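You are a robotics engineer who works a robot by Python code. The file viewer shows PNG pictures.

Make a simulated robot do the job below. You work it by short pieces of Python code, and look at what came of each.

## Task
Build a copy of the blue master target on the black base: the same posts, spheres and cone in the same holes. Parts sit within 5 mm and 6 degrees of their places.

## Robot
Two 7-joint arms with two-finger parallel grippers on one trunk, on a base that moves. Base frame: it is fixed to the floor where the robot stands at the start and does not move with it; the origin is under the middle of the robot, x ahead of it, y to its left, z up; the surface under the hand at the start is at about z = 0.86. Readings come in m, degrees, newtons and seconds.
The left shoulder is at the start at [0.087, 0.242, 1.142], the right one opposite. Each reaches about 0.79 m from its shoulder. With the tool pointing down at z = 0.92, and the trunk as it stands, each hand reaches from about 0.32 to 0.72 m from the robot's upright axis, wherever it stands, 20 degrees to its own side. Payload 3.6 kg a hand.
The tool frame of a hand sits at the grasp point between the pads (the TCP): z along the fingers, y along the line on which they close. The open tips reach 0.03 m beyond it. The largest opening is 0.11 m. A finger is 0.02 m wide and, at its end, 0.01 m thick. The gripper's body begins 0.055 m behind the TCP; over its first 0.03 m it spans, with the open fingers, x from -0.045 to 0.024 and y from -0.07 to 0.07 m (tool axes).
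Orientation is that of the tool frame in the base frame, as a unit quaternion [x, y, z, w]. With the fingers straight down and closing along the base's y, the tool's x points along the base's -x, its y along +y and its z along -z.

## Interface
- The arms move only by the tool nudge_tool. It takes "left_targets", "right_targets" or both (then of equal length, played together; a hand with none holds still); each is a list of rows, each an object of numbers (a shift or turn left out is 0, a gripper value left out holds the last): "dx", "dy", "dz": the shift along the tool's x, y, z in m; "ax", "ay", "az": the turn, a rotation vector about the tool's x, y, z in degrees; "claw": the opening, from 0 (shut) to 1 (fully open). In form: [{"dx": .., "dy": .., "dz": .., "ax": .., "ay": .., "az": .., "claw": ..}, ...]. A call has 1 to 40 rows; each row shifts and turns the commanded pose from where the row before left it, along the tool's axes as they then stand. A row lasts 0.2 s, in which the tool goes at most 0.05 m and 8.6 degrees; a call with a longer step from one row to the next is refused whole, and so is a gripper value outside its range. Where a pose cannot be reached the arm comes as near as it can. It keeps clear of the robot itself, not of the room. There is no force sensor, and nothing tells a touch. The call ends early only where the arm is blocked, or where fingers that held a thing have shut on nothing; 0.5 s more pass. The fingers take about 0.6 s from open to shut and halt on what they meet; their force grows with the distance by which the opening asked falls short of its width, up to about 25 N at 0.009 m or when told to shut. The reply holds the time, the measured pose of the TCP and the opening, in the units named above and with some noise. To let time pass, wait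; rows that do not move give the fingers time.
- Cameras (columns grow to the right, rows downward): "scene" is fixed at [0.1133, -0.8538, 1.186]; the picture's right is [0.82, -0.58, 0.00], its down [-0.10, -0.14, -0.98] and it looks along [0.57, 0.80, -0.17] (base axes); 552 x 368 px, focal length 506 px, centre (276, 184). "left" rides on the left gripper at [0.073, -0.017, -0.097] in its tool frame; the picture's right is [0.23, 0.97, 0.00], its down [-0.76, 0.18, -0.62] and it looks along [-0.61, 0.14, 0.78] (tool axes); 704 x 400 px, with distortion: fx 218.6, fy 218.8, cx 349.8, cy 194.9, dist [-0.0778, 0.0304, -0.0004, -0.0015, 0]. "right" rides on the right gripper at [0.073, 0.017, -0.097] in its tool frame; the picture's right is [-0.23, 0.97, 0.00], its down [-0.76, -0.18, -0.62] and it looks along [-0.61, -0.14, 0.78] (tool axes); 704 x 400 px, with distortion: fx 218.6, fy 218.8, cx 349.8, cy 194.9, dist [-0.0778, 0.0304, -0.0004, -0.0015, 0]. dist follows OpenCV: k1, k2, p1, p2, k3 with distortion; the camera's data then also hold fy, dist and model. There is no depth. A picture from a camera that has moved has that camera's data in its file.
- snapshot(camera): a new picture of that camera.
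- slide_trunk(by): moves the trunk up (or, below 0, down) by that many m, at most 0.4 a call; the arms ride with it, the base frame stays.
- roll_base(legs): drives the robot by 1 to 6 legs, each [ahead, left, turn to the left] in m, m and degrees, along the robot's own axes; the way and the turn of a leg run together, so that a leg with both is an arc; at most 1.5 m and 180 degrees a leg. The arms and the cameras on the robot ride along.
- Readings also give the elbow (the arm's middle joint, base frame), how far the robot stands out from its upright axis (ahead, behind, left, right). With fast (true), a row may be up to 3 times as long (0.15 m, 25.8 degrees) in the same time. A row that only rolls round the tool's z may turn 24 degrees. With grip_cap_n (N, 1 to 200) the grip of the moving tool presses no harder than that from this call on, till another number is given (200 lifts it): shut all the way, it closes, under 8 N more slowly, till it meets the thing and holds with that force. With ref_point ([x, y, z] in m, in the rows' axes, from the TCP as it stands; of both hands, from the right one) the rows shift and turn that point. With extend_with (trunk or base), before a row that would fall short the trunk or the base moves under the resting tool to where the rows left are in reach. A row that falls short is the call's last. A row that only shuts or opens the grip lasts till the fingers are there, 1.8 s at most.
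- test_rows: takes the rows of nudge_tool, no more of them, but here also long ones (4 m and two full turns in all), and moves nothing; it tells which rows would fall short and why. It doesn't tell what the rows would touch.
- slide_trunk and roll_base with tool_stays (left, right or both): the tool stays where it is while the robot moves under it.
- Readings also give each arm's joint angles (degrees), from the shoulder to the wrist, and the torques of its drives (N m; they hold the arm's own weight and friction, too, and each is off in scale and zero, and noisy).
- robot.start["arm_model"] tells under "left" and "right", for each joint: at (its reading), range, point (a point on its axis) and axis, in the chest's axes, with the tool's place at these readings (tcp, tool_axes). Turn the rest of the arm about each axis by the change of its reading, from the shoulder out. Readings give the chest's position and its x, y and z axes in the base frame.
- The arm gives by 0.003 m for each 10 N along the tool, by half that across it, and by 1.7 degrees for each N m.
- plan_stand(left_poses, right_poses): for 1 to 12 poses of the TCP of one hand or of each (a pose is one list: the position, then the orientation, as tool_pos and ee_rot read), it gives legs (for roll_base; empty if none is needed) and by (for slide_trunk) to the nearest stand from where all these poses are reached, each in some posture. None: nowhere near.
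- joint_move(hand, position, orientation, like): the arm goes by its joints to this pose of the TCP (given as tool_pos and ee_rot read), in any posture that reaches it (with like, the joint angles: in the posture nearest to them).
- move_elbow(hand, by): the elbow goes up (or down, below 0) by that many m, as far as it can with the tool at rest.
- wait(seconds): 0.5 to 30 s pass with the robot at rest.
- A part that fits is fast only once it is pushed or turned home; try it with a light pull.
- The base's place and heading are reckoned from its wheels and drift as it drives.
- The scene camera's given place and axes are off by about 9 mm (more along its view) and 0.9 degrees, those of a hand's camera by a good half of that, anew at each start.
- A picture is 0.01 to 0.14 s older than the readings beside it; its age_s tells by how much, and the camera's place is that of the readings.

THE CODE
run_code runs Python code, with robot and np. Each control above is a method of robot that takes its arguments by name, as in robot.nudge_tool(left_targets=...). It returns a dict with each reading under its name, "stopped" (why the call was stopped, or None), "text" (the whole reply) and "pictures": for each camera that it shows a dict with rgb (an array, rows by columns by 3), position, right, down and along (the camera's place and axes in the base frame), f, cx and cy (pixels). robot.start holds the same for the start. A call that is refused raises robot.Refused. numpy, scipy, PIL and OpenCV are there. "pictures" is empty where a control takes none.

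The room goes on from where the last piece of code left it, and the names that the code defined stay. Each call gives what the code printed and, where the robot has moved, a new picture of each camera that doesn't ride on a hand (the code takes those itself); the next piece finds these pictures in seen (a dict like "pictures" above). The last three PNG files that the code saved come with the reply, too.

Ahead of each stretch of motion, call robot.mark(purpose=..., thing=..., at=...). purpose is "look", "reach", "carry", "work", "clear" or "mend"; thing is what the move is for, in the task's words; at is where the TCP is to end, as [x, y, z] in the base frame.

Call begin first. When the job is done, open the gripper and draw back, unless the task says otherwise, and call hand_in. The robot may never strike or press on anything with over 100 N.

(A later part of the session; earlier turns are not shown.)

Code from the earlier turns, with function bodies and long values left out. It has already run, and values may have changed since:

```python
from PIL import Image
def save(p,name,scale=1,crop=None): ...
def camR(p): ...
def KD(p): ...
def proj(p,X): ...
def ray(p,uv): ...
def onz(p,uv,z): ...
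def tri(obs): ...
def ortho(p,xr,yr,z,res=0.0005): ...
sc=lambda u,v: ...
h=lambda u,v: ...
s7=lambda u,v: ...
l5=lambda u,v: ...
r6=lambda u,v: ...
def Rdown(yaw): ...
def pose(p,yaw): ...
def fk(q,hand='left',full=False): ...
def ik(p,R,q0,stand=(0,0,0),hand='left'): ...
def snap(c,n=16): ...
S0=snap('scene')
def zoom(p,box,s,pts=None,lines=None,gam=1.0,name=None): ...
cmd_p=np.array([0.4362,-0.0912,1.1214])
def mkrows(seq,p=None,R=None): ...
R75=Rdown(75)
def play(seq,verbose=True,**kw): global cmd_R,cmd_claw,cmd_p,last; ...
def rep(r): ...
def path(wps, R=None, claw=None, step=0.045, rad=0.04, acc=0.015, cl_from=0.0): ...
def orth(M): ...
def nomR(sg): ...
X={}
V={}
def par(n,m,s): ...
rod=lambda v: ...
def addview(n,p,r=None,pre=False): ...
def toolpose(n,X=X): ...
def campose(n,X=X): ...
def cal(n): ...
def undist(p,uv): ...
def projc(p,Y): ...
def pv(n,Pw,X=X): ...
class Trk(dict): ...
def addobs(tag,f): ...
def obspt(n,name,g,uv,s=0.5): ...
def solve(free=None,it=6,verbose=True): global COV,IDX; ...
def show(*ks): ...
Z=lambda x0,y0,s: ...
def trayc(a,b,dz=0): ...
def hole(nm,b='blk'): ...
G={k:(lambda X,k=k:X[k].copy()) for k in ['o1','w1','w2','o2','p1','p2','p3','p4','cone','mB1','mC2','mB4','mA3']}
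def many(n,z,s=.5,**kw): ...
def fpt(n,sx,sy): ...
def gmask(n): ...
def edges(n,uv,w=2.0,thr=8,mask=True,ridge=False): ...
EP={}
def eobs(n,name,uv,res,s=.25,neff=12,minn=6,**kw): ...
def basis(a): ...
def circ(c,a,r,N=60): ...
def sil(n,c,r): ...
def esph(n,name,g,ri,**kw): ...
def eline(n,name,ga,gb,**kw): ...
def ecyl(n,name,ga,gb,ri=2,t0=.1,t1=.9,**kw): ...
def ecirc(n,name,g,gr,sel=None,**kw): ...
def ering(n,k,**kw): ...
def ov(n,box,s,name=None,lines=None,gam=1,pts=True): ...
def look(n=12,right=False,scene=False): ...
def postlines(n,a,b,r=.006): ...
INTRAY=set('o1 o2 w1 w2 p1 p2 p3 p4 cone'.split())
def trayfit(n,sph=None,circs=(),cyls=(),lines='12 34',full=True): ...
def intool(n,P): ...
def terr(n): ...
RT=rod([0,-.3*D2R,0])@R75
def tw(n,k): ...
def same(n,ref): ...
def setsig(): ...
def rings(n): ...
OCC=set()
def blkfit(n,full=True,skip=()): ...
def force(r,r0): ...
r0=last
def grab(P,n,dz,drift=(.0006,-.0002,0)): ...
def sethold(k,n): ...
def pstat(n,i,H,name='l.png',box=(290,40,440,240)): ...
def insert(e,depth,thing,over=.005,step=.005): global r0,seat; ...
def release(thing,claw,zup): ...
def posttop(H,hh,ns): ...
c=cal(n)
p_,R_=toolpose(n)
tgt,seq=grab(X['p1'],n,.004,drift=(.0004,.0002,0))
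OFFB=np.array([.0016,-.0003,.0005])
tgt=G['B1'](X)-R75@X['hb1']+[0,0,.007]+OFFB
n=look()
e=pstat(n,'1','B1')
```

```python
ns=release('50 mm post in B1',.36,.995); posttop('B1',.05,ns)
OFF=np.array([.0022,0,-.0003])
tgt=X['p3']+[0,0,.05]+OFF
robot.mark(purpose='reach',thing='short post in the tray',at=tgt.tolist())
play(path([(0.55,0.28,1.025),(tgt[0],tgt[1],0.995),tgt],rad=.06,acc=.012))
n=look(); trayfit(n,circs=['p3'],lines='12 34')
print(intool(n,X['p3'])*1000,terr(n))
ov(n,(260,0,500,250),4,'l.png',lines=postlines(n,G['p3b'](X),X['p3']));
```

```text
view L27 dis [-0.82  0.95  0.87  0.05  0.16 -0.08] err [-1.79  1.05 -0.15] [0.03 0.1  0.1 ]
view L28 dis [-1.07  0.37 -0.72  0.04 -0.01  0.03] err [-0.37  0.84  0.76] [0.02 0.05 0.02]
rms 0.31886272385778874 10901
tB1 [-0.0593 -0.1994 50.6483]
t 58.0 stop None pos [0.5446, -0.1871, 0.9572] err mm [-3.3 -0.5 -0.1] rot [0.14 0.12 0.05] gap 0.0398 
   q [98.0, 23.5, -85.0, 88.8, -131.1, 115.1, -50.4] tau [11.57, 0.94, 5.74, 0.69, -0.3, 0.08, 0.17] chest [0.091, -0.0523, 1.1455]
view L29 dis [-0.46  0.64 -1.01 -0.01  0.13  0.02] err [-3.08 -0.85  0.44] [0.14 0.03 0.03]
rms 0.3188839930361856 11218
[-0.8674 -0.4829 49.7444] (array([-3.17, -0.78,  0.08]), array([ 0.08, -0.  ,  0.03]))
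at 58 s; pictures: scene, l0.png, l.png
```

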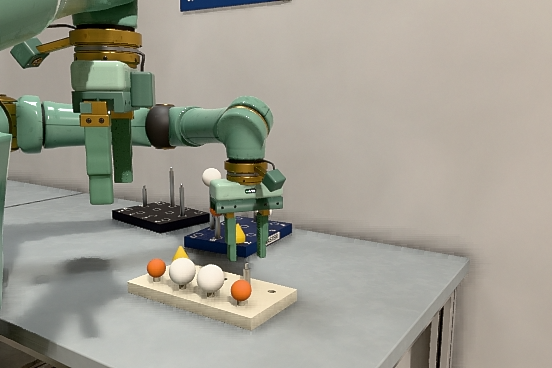

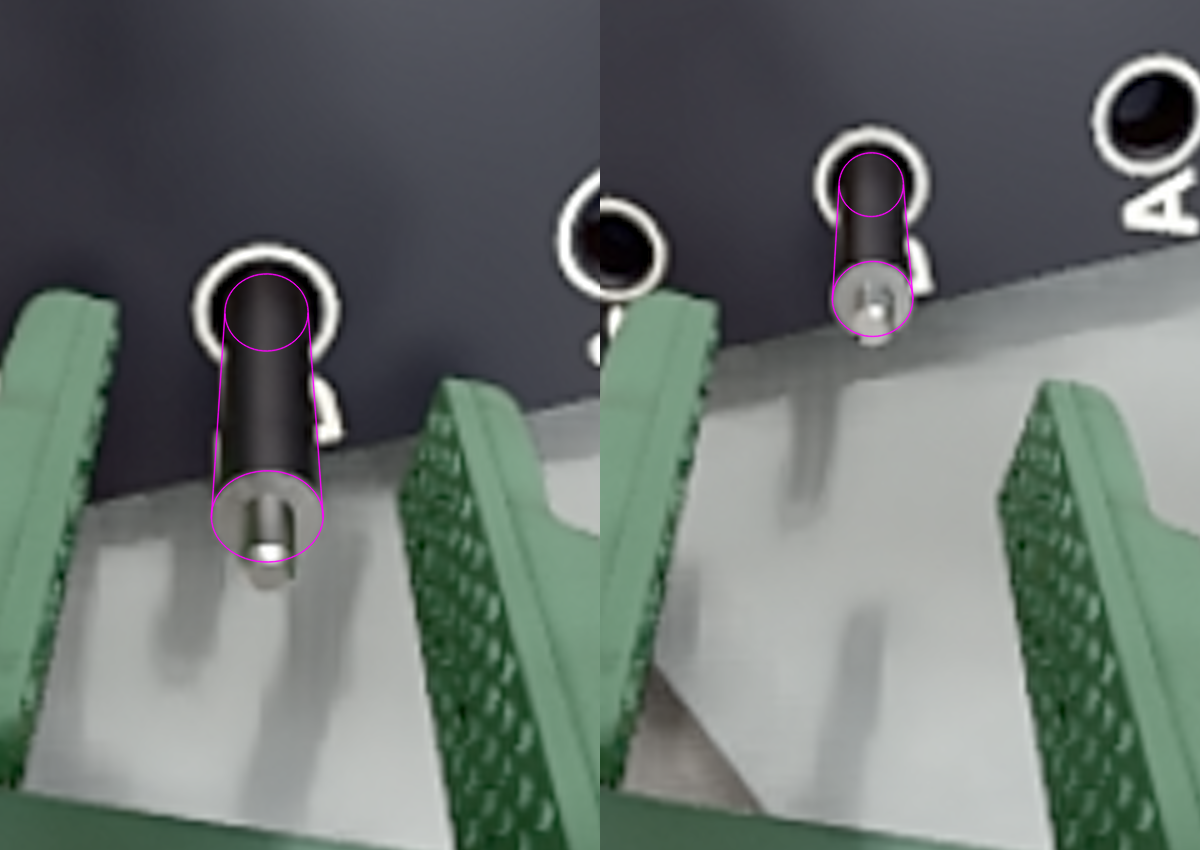

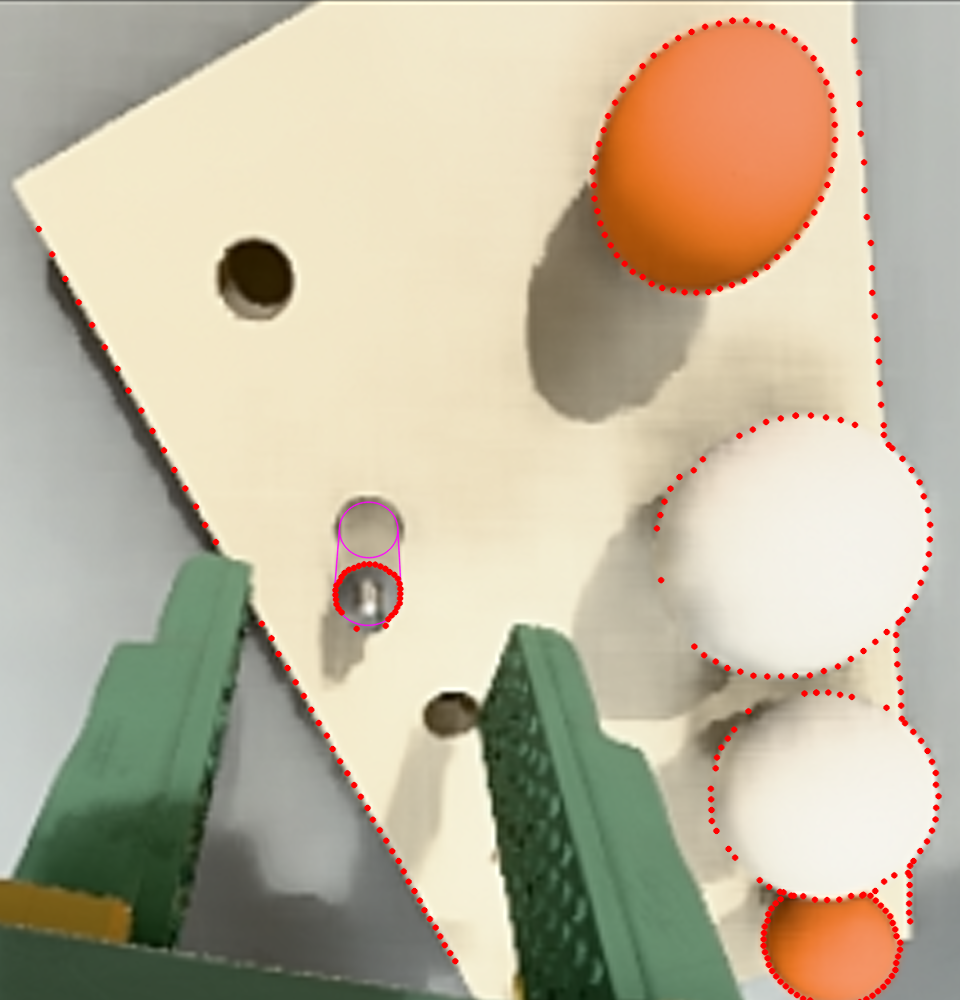

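```python
tgt,seq=grab(X['p3'],n,.012,drift=(0,0,0))
robot.mark(purpose='reach',thing='short post in the tray',at=tgt.tolist())
play(seq+[(tgt,RT,0.0)])
n=look(); trayfit(n,lines='12 34',full=False); d=intool(n,X['p3']); print(d*1000,intool(n,G['p3b'](X)-[0,0,.016])*1000,terr(n))
ov(n,(260,40,450,250),4,'l0.png',lines=postlines(n,G['p3b'](X),X['p3']));
assert .009<last['left_finger_gap']<.013 and np.linalg.norm(d[:2])<.0025
sethold('p3',n)
OFFB=np.array([.002,0,.0005])
tgt=G['A3'](X)-R75@X['hb3']+[0,0,.007]+OFFB
robot.mark(purpose='carry',thing='short post to hole A3',at=tgt.tolist())
play(path([(cmd_p[0],cmd_p[1],1.01),(0.545,0.15,1.01),(tgt[0],tgt[1],1.0),tgt],rad=.045,acc=.008))
n=look(); blkfit(n); e=pstat(n,'3','A3')
```

```text
t 59.7 stop None pos [0.5471, -0.1857, 0.9192] err mm [-1.8  0.1 -0.3] rot [ 0.14  0.12 -0.11] gap 0.0107 
   q [92.9, 23.7, -84.7, 88.3, -134.2, 112.3, -49.8] tau [12.39, 0.61, 5.51, 1.19, -0.32, 0.05, 0.12] chest [0.091, -0.0522, 1.1457]
view L30 dis [ 0.49  0.04 -0.72  0.05 -0.02 -0.07] err [-2.01  0.07  0.04] [ 0.1   0.13 -0.07]
[ 1.5472  0.7523 11.1786] [ 1.6806  0.8749 56.1828] (array([-2.08,  0.49, -0.74]), array([0.12, 0.11, 0.02]))
t 64.1 stop None pos [0.5882, 0.3455, 0.9486] err mm [-2.9  0.9 -0.1] rot [-0.04 -0.02 -0.11] gap 0.0106 
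   q [101.6, 104.8, -91.3, 104.3, -125.4, 108.7, -112.6] tau [3.29, 0.56, 5.97, 0.18, -0.15, 0.05, 0.17] chest [0.0897, -0.0505, 1.1466]
view L31 dis [-1.02 -0.8  -0.57 -0.09 -0.24 -0.19] err [-2.41  1.34  0.14] [0.02 0.15 0.02]
rms 0.3190315898968705 11631
bottom-hole [-0.7717  1.0507  7.6626] (array([-2.89,  1.02,  0.14]), array([0.05, 0.14, 0.01]))
at 64 s; pictures: scene, l0.png, l.png
```

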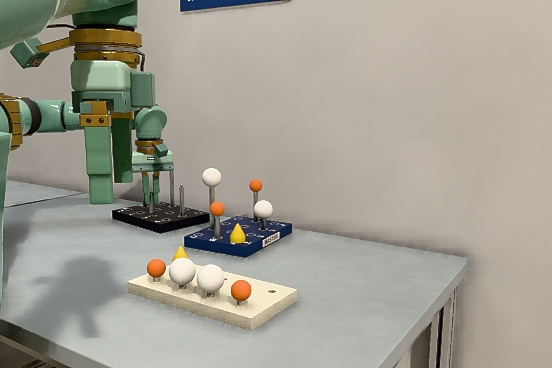

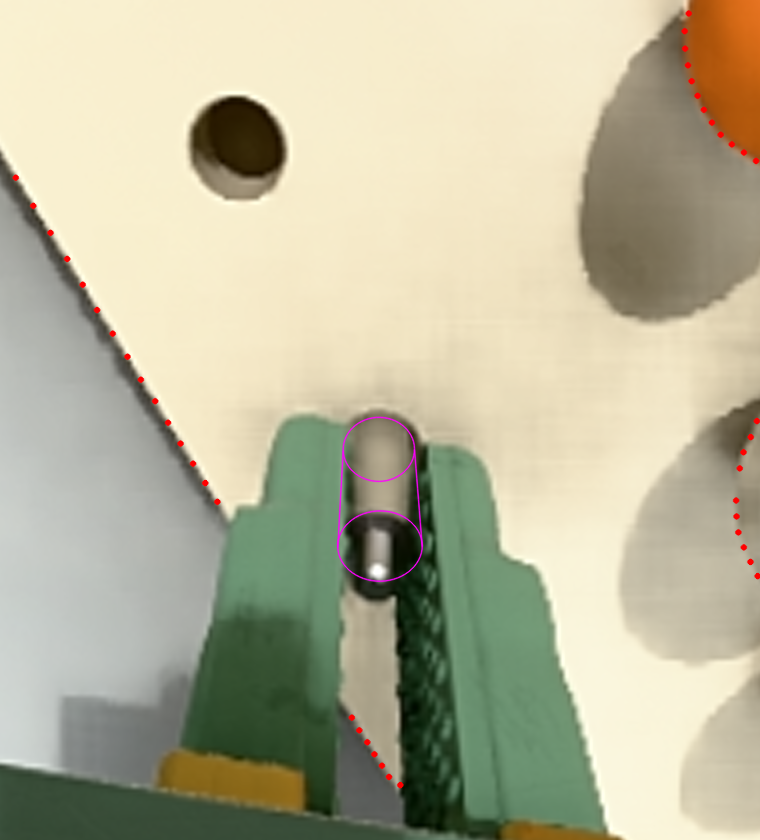

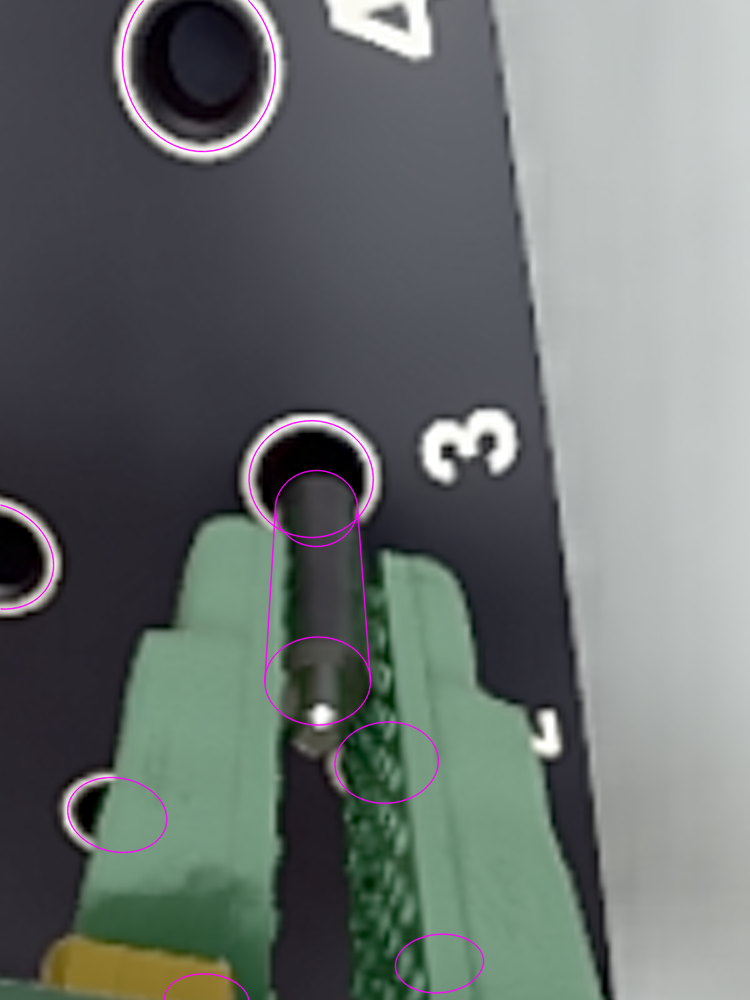

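```python
insert(e,.020,'press short post home in A3')
n=look(right=True,scene=True); blkfit(n,full=False); e=pstat(n,'3','A3'); print(force(last,r0))
# cone shape from existing pictures
a=zoom(S0,(220,210,260,255),14); b=zoom(V['R'+n[1:]]['pic'],(590,25,680,95),9)
Image.fromarray(np.hstack([a,b])).save('c.png')
```

```text
t 66.0 stop None pos [0.5901, 0.3442, 0.9216] err mm [-1.8  0.7  5.5] rot [0.21 0.03 0.05] gap 0.0106 
   q [100.4, 104.1, -95.8, 103.7, -123.0, 101.2, -108.8] tau [1.38, -0.72, 3.43, 0.78, 0.17, -0.17, 0.17] chest [0.0888, -0.0524, 1.1462]
view L32 dis [ 0.02 -0.58  1.3  -0.01  0.08  0.05] err [-1.8   0.98  4.87] [ 0.21 -0.03  0.01]
bottom-hole [  0.3425  -0.2116 -20.9525] (array([-2.7 ,  0.67,  4.19]), array([ 0.2 , -0.01,  0.06]))
[ 1.4 -2.7 -9.8]
at 66 s; pictures: scene, l.png, c.png
```

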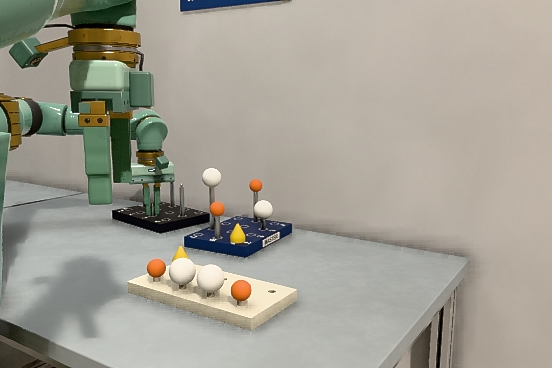

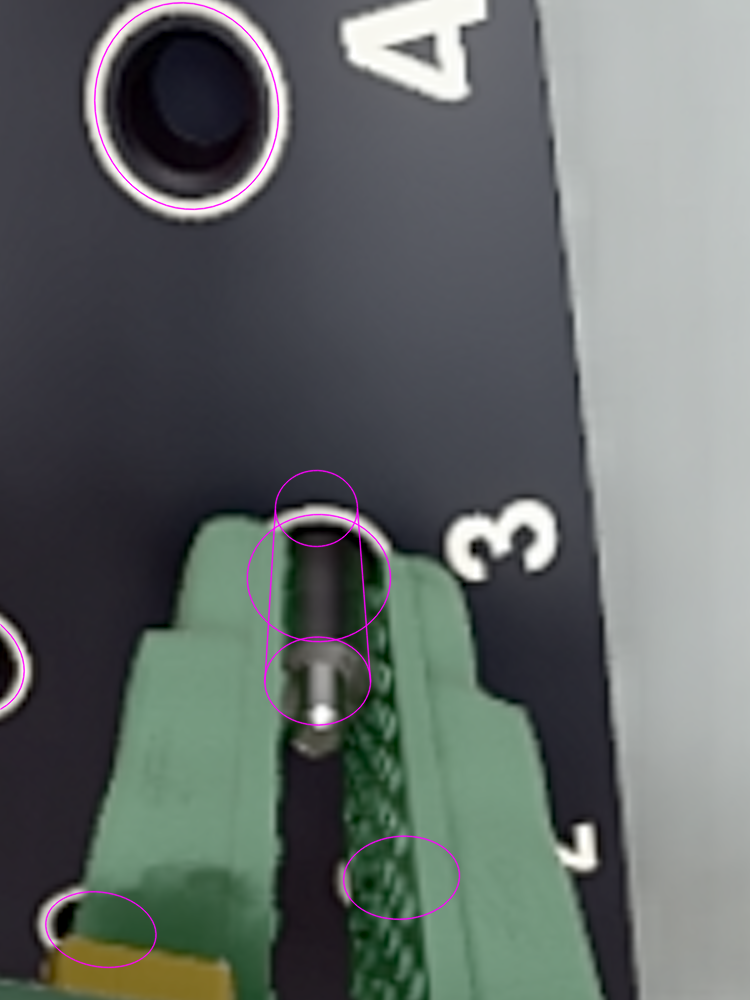

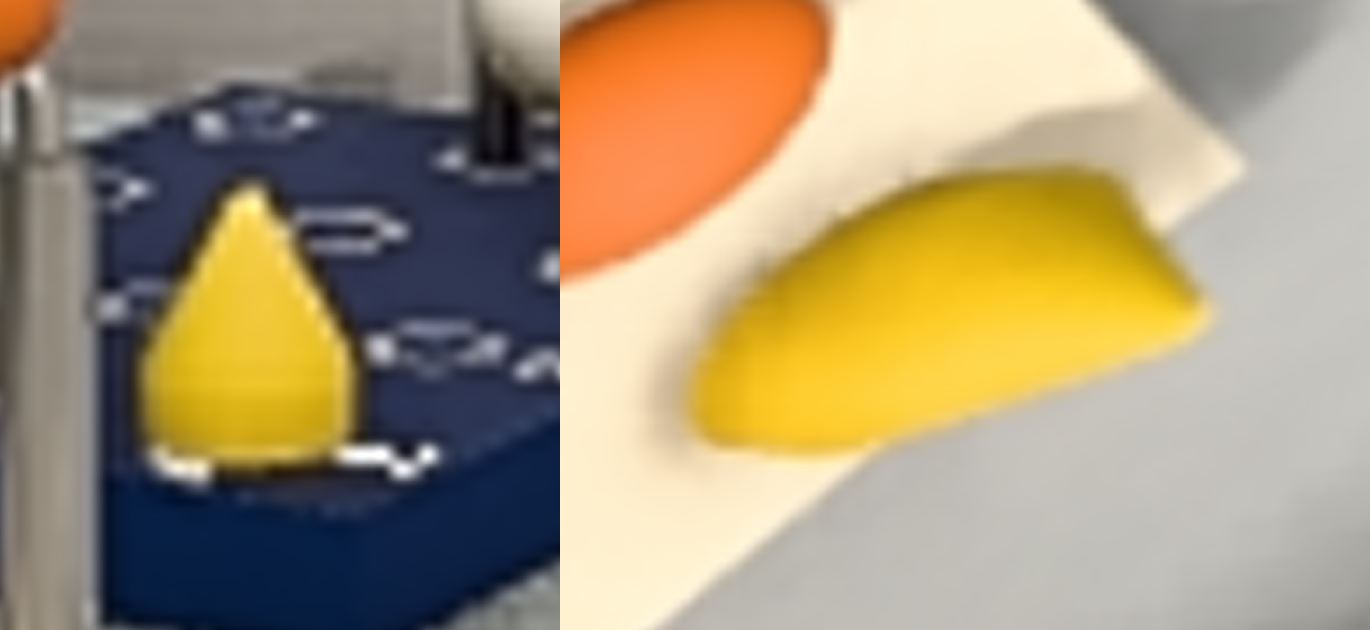

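```python
ns=release('short post in A3',.3,.975); posttop('A3',.025,ns)
tgt=X['cone']+[0,0,.04]+OFF
robot.mark(purpose='reach',thing='cone in the tray',at=tgt.tolist())
play(path([(0.54,0.22,1.01),(tgt[0],tgt[1],0.995),tgt],claw=.45,rad=.05,acc=.012,cl_from=.25))
n=look(); trayfit(n,lines='12 34 41')
par('conedim',[.016,.012,.040,.001],[.001,.002,.002,.001])
from scipy.spatial import ConvexHull
def conepts(X,tip,ax=np.array([0,0,1.])):
    r,hs,H,rt=X['conedim']; ax=ax/np.linalg.norm(ax)
    return np.vstack([circ(tip-ax*H,ax,r,49),circ(tip-ax*(H-hs),ax,r,49),circ(tip,ax,abs(rt),13)])
def hullcurve(uv,N=80):
    q=uv[ConvexHull(uv).vertices]; q=np.vstack([q,q[:1]]); s=np.r_[0,np.cumsum(np.linalg.norm(np.diff(q,axis=0),axis=1))]; t=np.linspace(0,s[-1],N)
    return np.c_[np.interp(t,s,q[:,0]),np.interp(t,s,q[:,1])]
def ehull(n,name,gp,w=3,s=.3,neff=14,**kw):
    e=edges(n,hullcurve(pv(n,gp(X))),w=w,**kw); EP[(n,name)]=e
    if len(e)<8: return
    q=np.sqrt(max(1,len(e)/neff))
    def f(X):
        E=ConvexHull(pv(n,gp(X),X)).equations; return (e@E[:,:2].T+E[:,2]).max(1)/s/q
    f.c=2/q; addobs((n,name),f)
gcone=lambda X:conepts(X,X['cone'])
for w in (3,1.5):
    for m in [n,'L2','L1','L0','R2','L23']: ehull(m,'cone',gcone,w=w)
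    solve(free=['cone','conedim'])
solve(it=2); show('cone','conedim','tray'); print(intool(n,X['cone'])*1000,terr(n))
ov(n,(260,0,500,250),4,'l.png',lines=[hullcurve(pv(n,gcone(X)))]);
```

```text
view L33 dis [ 0.3   1.44 -0.27 -0.14  0.05 -0.08] err [-2.34  0.57  1.06] [-0.14  0.38  0.1 ]
view L34 dis [ 0.77  0.39  0.23 -0.07 -0.02 -0.1 ] err [-1.48  1.9  -0.52] [-0.2   0.26  0.12]
rms 0.3203445514066379 12391
tA3 [ 0.0585 -0.3662 25.087 ]
t 70.8 stop None pos [0.491, -0.0455, 0.9607] err mm [-0.5  1.  -1.2] rot [ 0.03 -0.11  0.3 ] gap 0.0498 
   q [97.3, 49.2, -84.0, 123.6, -128.8, 115.5, -41.0] tau [8.74, 1.16, 5.31, 0.27, -0.19, 0.11, 0.17] chest [0.0893, -0.0499, 1.1466]
view L35 dis [ 1.71  1.   -1.29  0.04 -0.07  0.02] err [-1.4   0.55 -0.55] [-0.   -0.06  0.28]
rms 0.3201879238679673 12528
rms 0.3140204224015127 434
rms 0.25875769745329325 430
rms 0.3182729894877655 12954
cone [489.23 -47.5  922.14] +- [0.21 0.32 1.02]
conedim [16.01 11.35 38.97  1.23] +- [0.08 0.4  0.72 0.41]
tray [ 494.41 -153.58  878.53  385.42   65.18  130.28] +- [0.22 0.32 0.77 0.95 0.11 0.19]
[ 0.8768  1.0411 39.4164] (array([-1.33, -0.37, -0.33]), array([-0.01, -0.06,  0.27]))
at 71 s; pictures: scene, l0.png, l.png
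```

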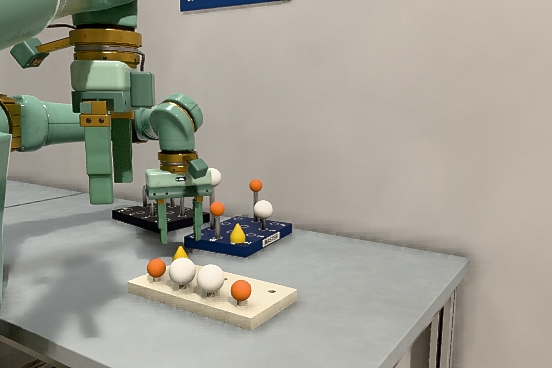

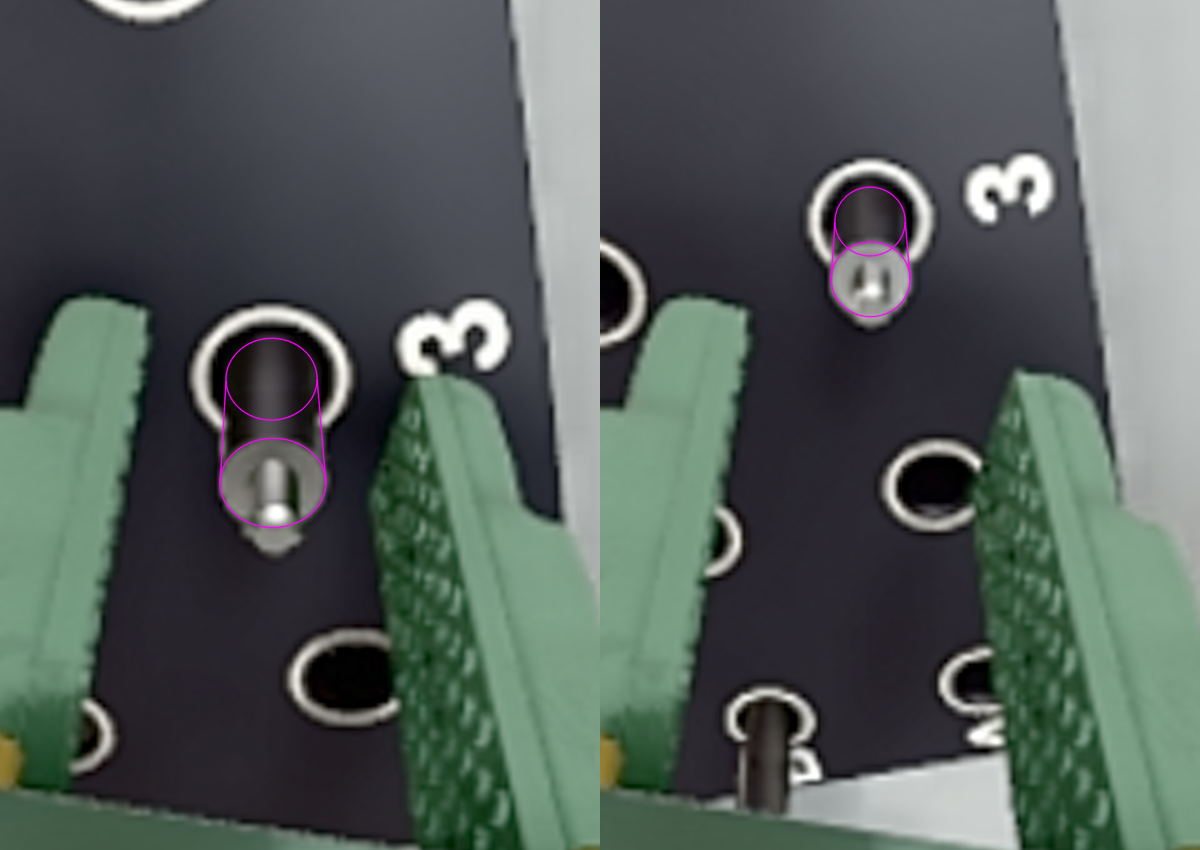

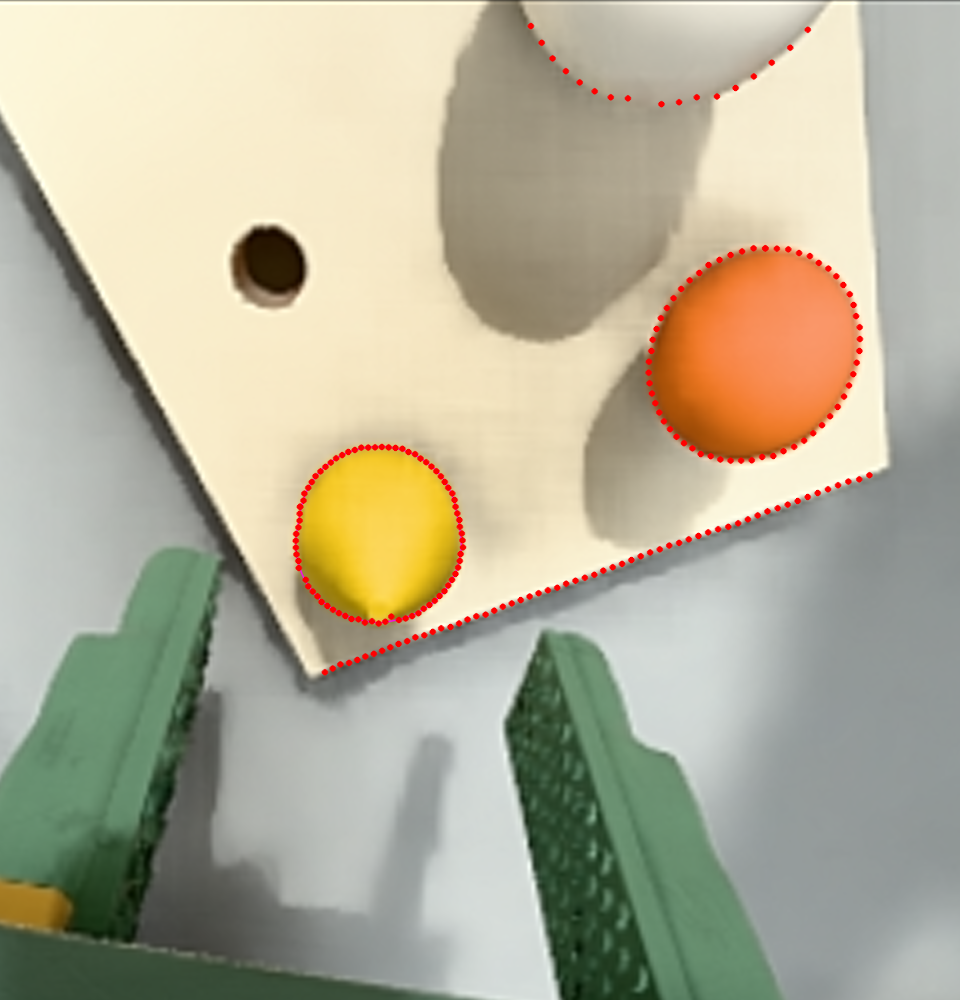

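```python
tgt,seq=grab(X['cone'],n,-.007,drift=(.0005,0,0))
robot.mark(purpose='reach',thing='cone in the tray',at=tgt.tolist())
play(seq)
n=look(); trayfit(n,lines='12 34 41',full=False); ehull(n,'cone',gcone,w=2); solve(it=2); d=X['cone']+[0,0,-.007]-toolpose(n)[0]; print(d*1000,terr(n))
a=ov(n,(280,80,430,250),4.5,lines=[hullcurve(pv(n,gcone(X)))],pts=False)
assert np.linalg.norm(d)<.003
p=cmd_p+d*.8
play([(p,RT,.38),(p,RT,0.0)])
n=look(); trayfit(n,lines='12 34 41',full=False); print(intool(n,X['cone'])*1000,terr(n))
b=ov(n,(280,80,430,250),4.5,lines=[hullcurve(pv(n,gcone(X)))],pts=False); Image.fromarray(np.hstack([a,b])).save('l.png')
```

```text
t 72.0 stop None pos [0.4911, -0.047, 0.9141] err mm [ 0.   0.1 -1.4] rot [-0.22 -0.16  0.3 ] gap 0.0498 
   q [91.4, 49.1, -86.5, 123.1, -133.0, 109.9, -38.7] tau [9.34, 1.34, 5.21, 1.02, -0.19, 0.08, 0.16] chest [0.0894, -0.05, 1.1466]
view L36 dis [ 0.81  0.33  0.1  -0.14 -0.05  0.08] err [-0.36 -0.03 -1.42] [-0.13 -0.13  0.24]
rms 0.31794032048944365 13149
[-1.5966 -0.2153  0.4327] (array([-0.23, -0.14, -0.96]), array([-0.12, -0.1 ,  0.25]))
t 72.7 stop None pos [0.4897, -0.0463, 0.9155] err mm [-0.1  1.  -0.3] rot [-0.04 -0.02  0.3 ] gap 0.0304 
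   q [91.5, 49.1, -86.5, 123.3, -132.9, 110.1, -38.6] tau [9.75, 0.74, 5.33, 0.36, -0.25, 0.0, 0.11] chest [0.0894, -0.0499, 1.1466]
view L37 dis [-0.79  1.58  0.97  0.02 -0.08  0.08] err [ 0.31  0.22 -0.8 ] [-0.06  0.04  0.24]
[ 0.3425  0.279  -7.0044] (array([-0.16,  0.07, -0.88]), array([-0.04,  0.04,  0.23]))
at 73 s; pictures: scene, l.png
```

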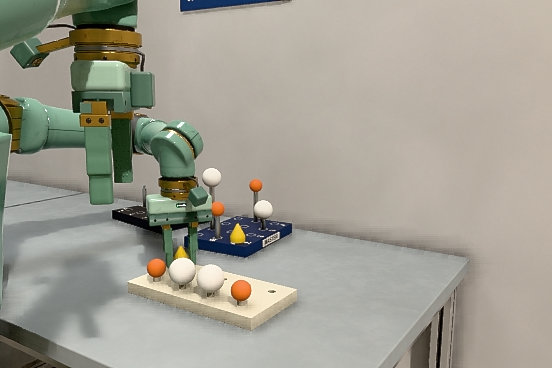

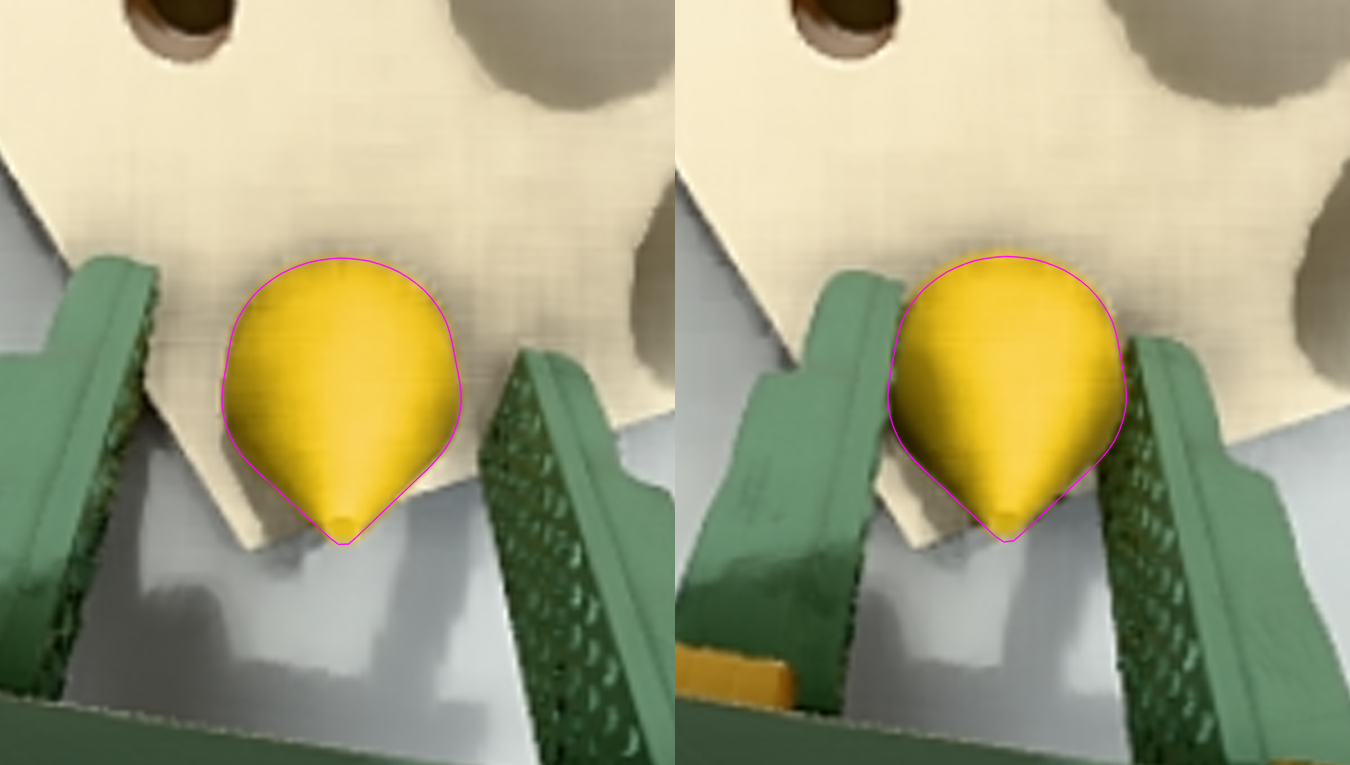

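```python
nG=n
robot.mark(purpose='carry',thing='cone',at=[cmd_p[0],cmd_p[1],.97])
play(path([(cmd_p[0],cmd_p[1],.97)],step=.025,acc=.006)); INTRAY.discard('cone')
n=look(right=True,scene=True); trayfit(n,lines='12 34 41',full=False); nR='R'+n[1:]; nS='S'+n[1:]; same(nR,'R2')
t0=intool(nG,X['cone'])
par('hct',t0,[.0015,.001,.001]); par('hca',[0,0],.04)
def heldcone(n):
    def g(X):
        p,R=toolpose(n,X); return conepts(X,p+R@X['hct'],R@np.r_[X['hca'],-1])
    return g
def peg(n,L):
    p,R=toolpose(n); return p+R@(X['hct']-np.r_[X['hca'],-1]*(X['conedim'][2]+L))
for w in (3,1.5):
    for m in (n,nR): ehull(m,'hcone',heldcone(n),w=w)
    solve(free=['hct','hca'])
show('hct','hca','conedim'); print(intool(n,peg(n,.02))*1000)
a=ov(n,(280,80,430,250),4,lines=[hullcurve(pv(n,heldcone(n)(X)))]+postlines(n,peg(n,0),peg(n,.02)),pts=False)
b=ov(nR,(620,20,704,105),8,lines=[hullcurve(pv(nR,heldcone(n)(X)))]+postlines(nR,peg(n,0),peg(n,.02)),pts=False)
c=ov(nS,(150,185,210,270),8,lines=postlines(nS,peg(n,0),peg(n,.02)),pts=False)
Image.fromarray(np.hstack([a,b,c])).save('l.png')
```

```text
t 74.2 stop None pos [0.4888, -0.0476, 0.97] err mm [-1.  -0.3  0. ] rot [-0.11  0.07  0.3 ] gap 0.0304 
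   q [98.6, 49.1, -83.7, 123.8, -127.8, 116.2, -41.1] tau [9.68, 0.28, 5.13, -0.19, -0.11, 0.14, 0.11] chest [0.0894, -0.0501, 1.1466]
view L38 dis [ 0.96 -0.44  0.2  -0.18  0.08  0.02] err [-1.46 -0.08 -0.1 ] [0.01 0.01 0.29]
rms 0.35473449668007956 84
rms 0.3635748697140917 82
hct [ 1.49 -0.26 -7.88] +- [0.26 0.17 0.17]
hca [ 6.9  -6.21] +- [7.05 5.94]
conedim [16.03 11.35 38.8   1.25] +- 
[ 1.0808  0.1019 50.9216]
at 74 s; pictures: scene, l.png
```

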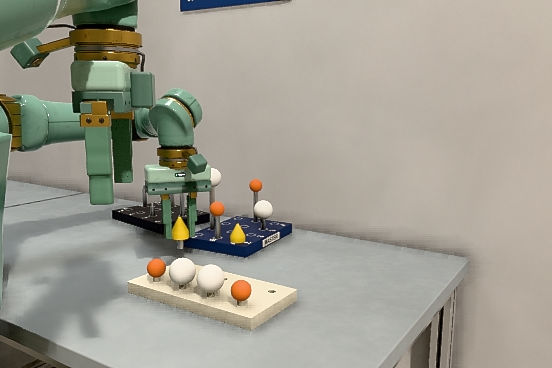

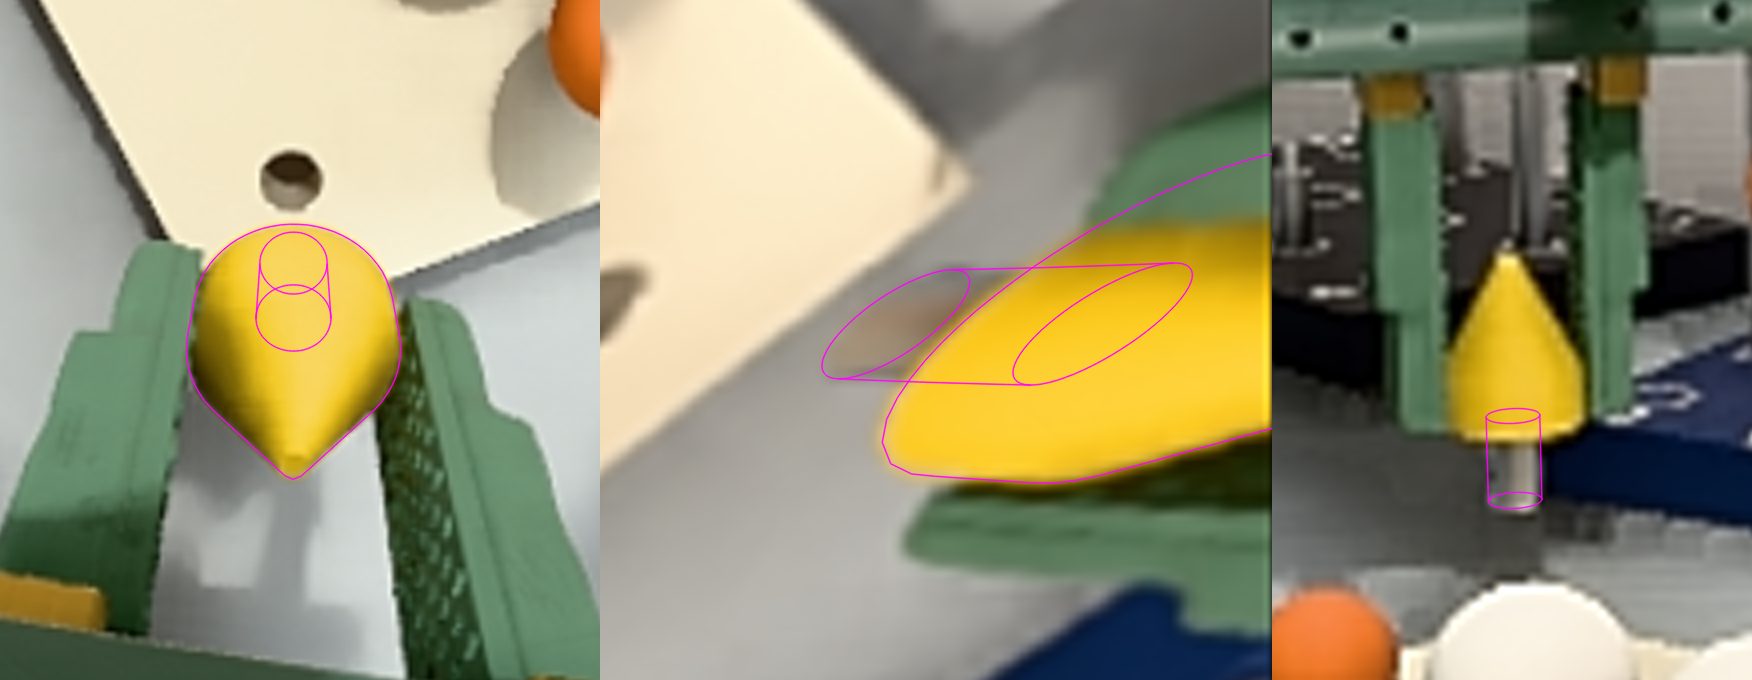

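```python
par('hbc',[.0009,0,.0515],.0007); par('htc',[.001,0,.0315],.0007)
tgt=G['A1'](X)-R75@X['hbc']+[0,0,.007]+OFFB
robot.mark(purpose='carry',thing='cone to hole A1',at=tgt.tolist())
play(path([(0.51,0.1,1.005),(tgt[0],tgt[1],0.995),tgt],rad=.04,acc=.008))
n=look(); blkfit(n,skip=['A1']); e=pstat(n,'c','A1',box=(200,0,460,240))
ov(n,(200,0,460,240),4.5,'l.png',lines=[hullcurve(pv(n,heldcone(n)(X)))]+rings(n),pts=False);
```

```text
t 78.2 stop None pos [0.5641, 0.454, 0.944] err mm [-2.1  1.1 -0.1] rot [-0.11  0.07  0.3 ] gap 0.0304 
   q [100.2, 113.2, -91.1, 93.0, -123.8, 106.8, -131.2] tau [0.98, 0.37, 6.05, 0.55, -0.18, 0.18, 0.12] chest [0.0894, -0.0498, 1.1464]
view L39 dis [ 0.03  2.13 -0.27 -0.08  0.06 -0.08] err [-2.11 -0.01 -0.01] [-0.06  0.03  0.35]
rms 0.31779478085669494 13653
bottom-hole [0.3597 0.3888 7.2316] (array([-1.94,  0.48, -0.42]), array([-0.06, -0.01,  0.29]))
at 78 s; pictures: scene, l.png
```

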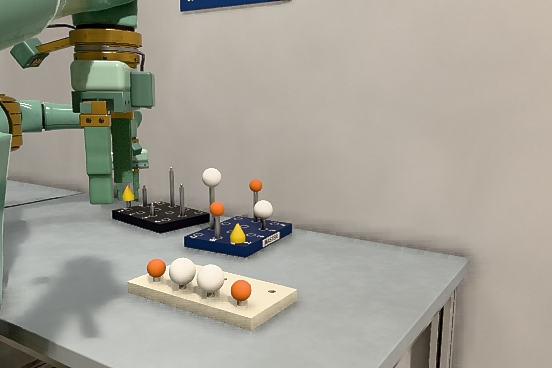

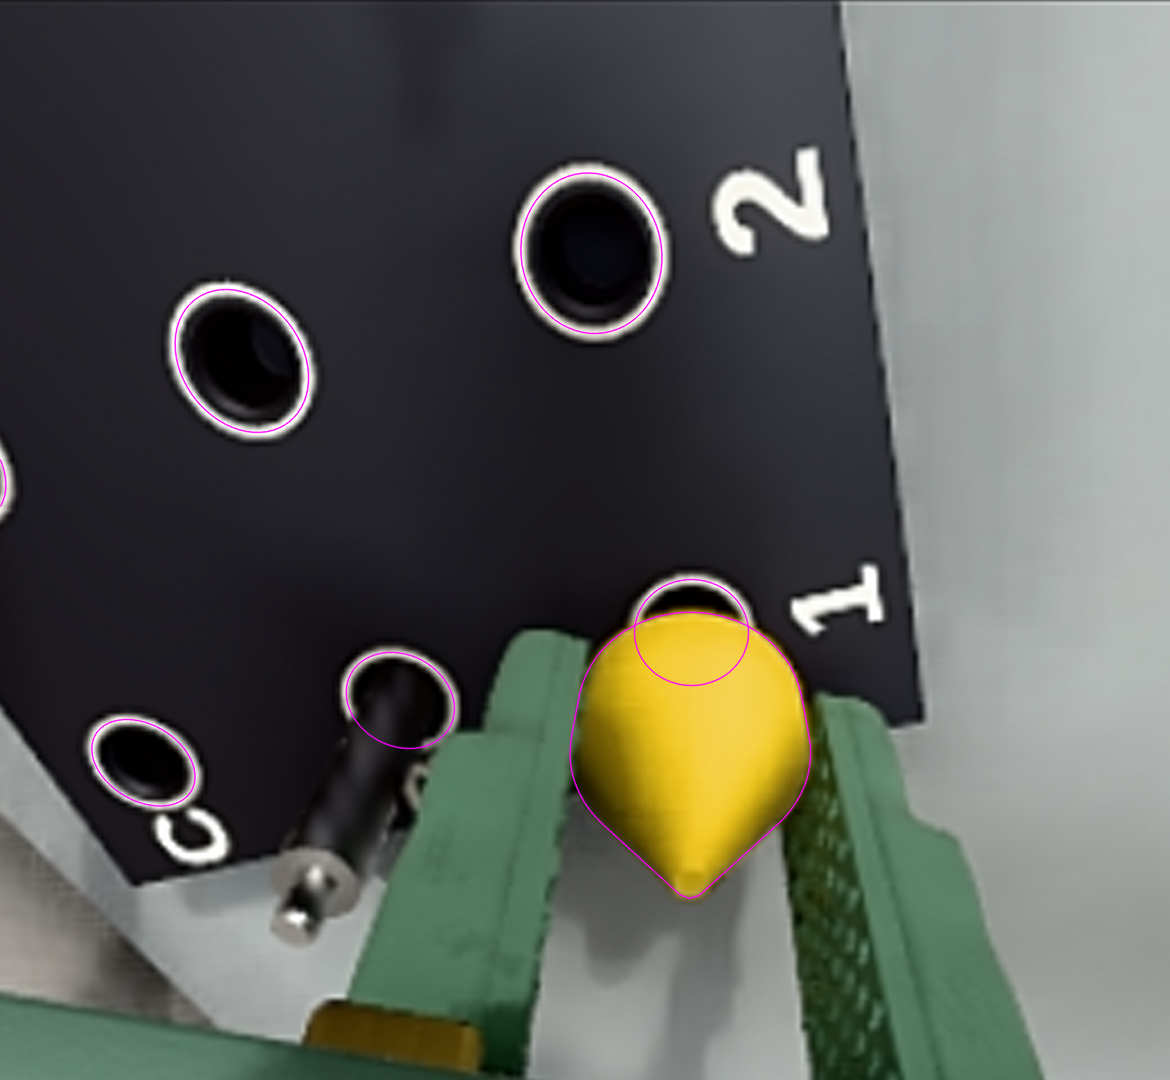

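```python
insert(e,.020,'press cone home in A1',over=.0035)
n=look(); blkfit(n,full=False,skip=['A1']); e=pstat(n,'c','A1'); print(force(last,r0))
ov(n,(200,0,460,240),4.5,'l.png',lines=[hullcurve(pv(n,heldcone(n)(X)))]+rings(n),pts=False);
```

```text
t 79.8 stop None pos [0.5619, 0.4523, 0.9165] err mm [-3.9 -0.3  3.1] rot [ 0.17 -0.29  0.3 ] gap 0.0304 
   q [103.3, 113.1, -97.6, 92.9, -123.0, 101.5, -128.4] tau [-0.12, -1.76, 2.83, 1.06, 0.76, 0.37, 0.23] chest [0.0903, -0.0508, 1.1459]
view L40 dis [-0.37  1.05 -0.9   0.04 -0.02 -0.07] err [-3.75 -0.78  3.53] [ 0.14 -0.28  0.34]
bottom-hole [ -0.1246  -0.2705 -19.65  ] (array([-2.32,  0.04,  3.44]), array([ 0.13, -0.29,  0.33]))
[  3.1  -3.6 -12.4]
at 80 s; pictures: scene, l.png
```

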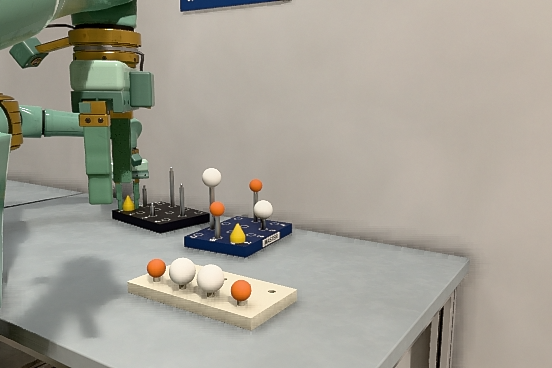

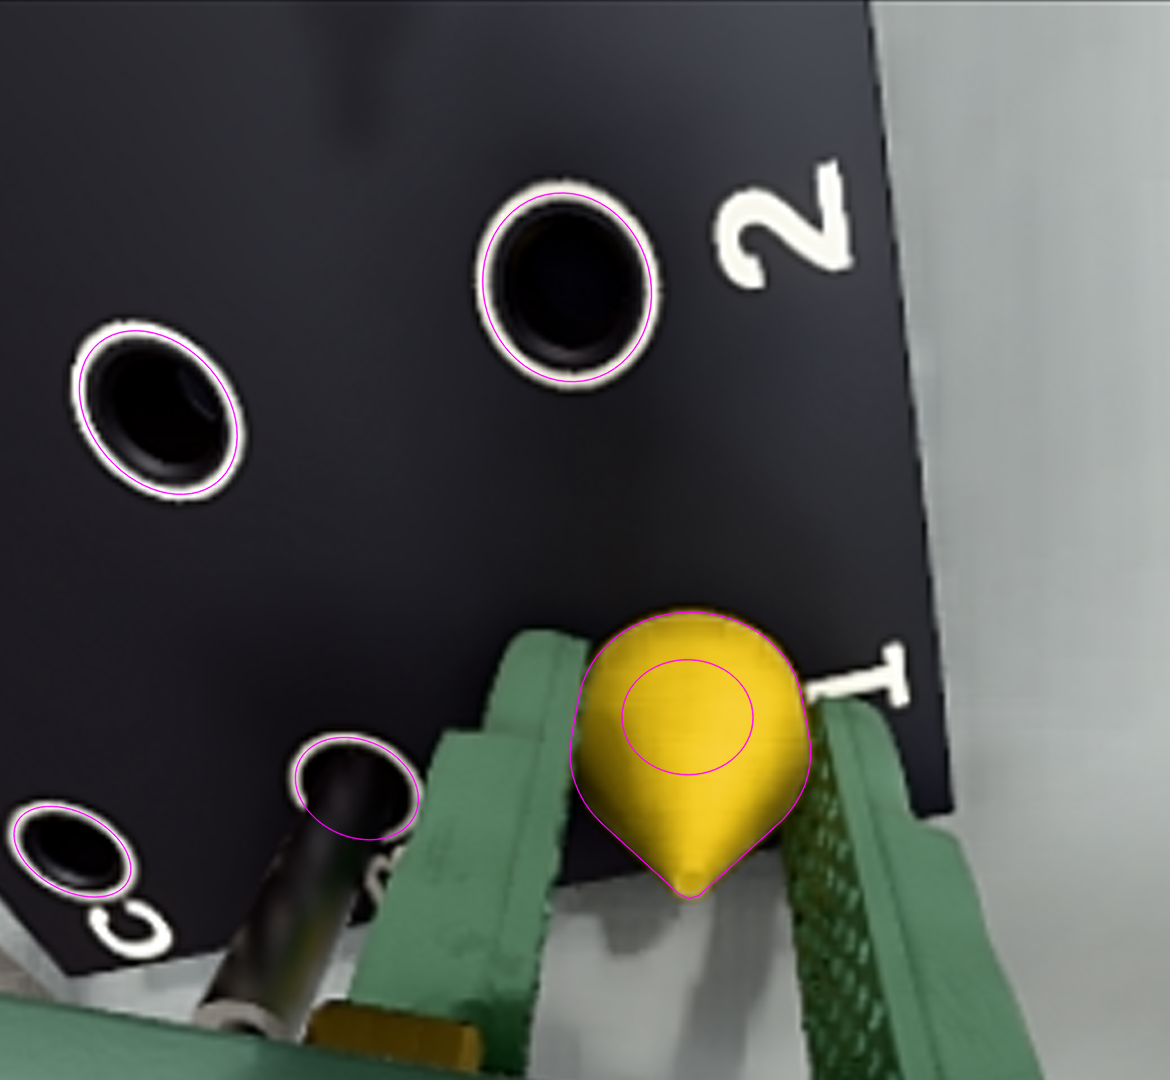

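```python
ns=release('cone in A1',.41,.985); OCC.add('A1')
par('bcone',G['A1'](X)+[0,0,.039],.004)
for m in ns: blkfit(m,full=False,skip=['A1'])
for w in (3,1.5):
    for m in ns: ehull(m,'bcone',lambda X:conepts(X,X['bcone']),w=w)
    solve(free=['bcone'])
print('cone',(X['bcone']-G['A1'](X))*1000)
Image.fromarray(np.hstack([ov(m,(280,80,430,250),4,lines=[hullcurve(pv(m,conepts(X,X['bcone'])))],pts=False) for m in ns])).save('l0.png')
OFF=np.array([.0012,0,.0003])
tgt=X['o1']+[0,0,.058]+OFF
robot.mark(purpose='reach',thing='orange sphere in the tray',at=tgt.tolist())
play(path([(0.53,0.3,1.01),(tgt[0],tgt[1],0.995),tgt],claw=.45,rad=.04,acc=.012))
n=look(); trayfit(n,lines='12 34 41'); print(intool(n,X['o1'])*1000,terr(n)); show('o1','rad')
ov(n,(200,0,480,250),4,'l.png',lines=[sil(n,X['o1'],X['rad'][0])]);
```

```text
view L41 dis [ 0.05 -0.35 -0.66  0.11  0.18 -0.02] err [-1.56  0.22 -0.38] [-0.01  0.08  0.06]
view L42 dis [-0.03  0.05  0.42  0.15  0.06  0.1 ] err [-2.22 -0.88  0.09] [ 0.01 -0.08 -0.03]
rms 0.30953536791259795 158
rms 0.29465320639650144 156
cone [-0.226  -0.4271 38.8565]
t 85.4 stop None pos [0.4267, -0.0834, 0.9589] err mm [-2.5 -0.2 -0.9] rot [0.07 0.21 0.21] gap 0.0483 
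   q [98.7, 38.9, -86.1, 128.3, -127.4, 113.9, -25.3] tau [9.6, 0.04, 5.08, -0.25, -0.15, 0.02, 0.07] chest [0.0903, -0.0506, 1.1465]
view L43 dis [ 0.05  1.6  -0.77  0.02  0.03  0.11] err [-2.48 -1.   -0.53] [0.05 0.19 0.13]
rms 0.316157068407917 14525
[-1.3438 -0.5006 57.5389] (array([-2.16, -1.2 , -0.75]), array([0.04, 0.2 , 0.14]))
o1 [427.93 -83.19 901.53] +- [0.2  0.29 0.64]
rad [15.97 21.99  5.97  3.  ] +- [0.02 0.03 0.02 1.  ]
at 85 s; pictures: scene, l0.png, l.png
```

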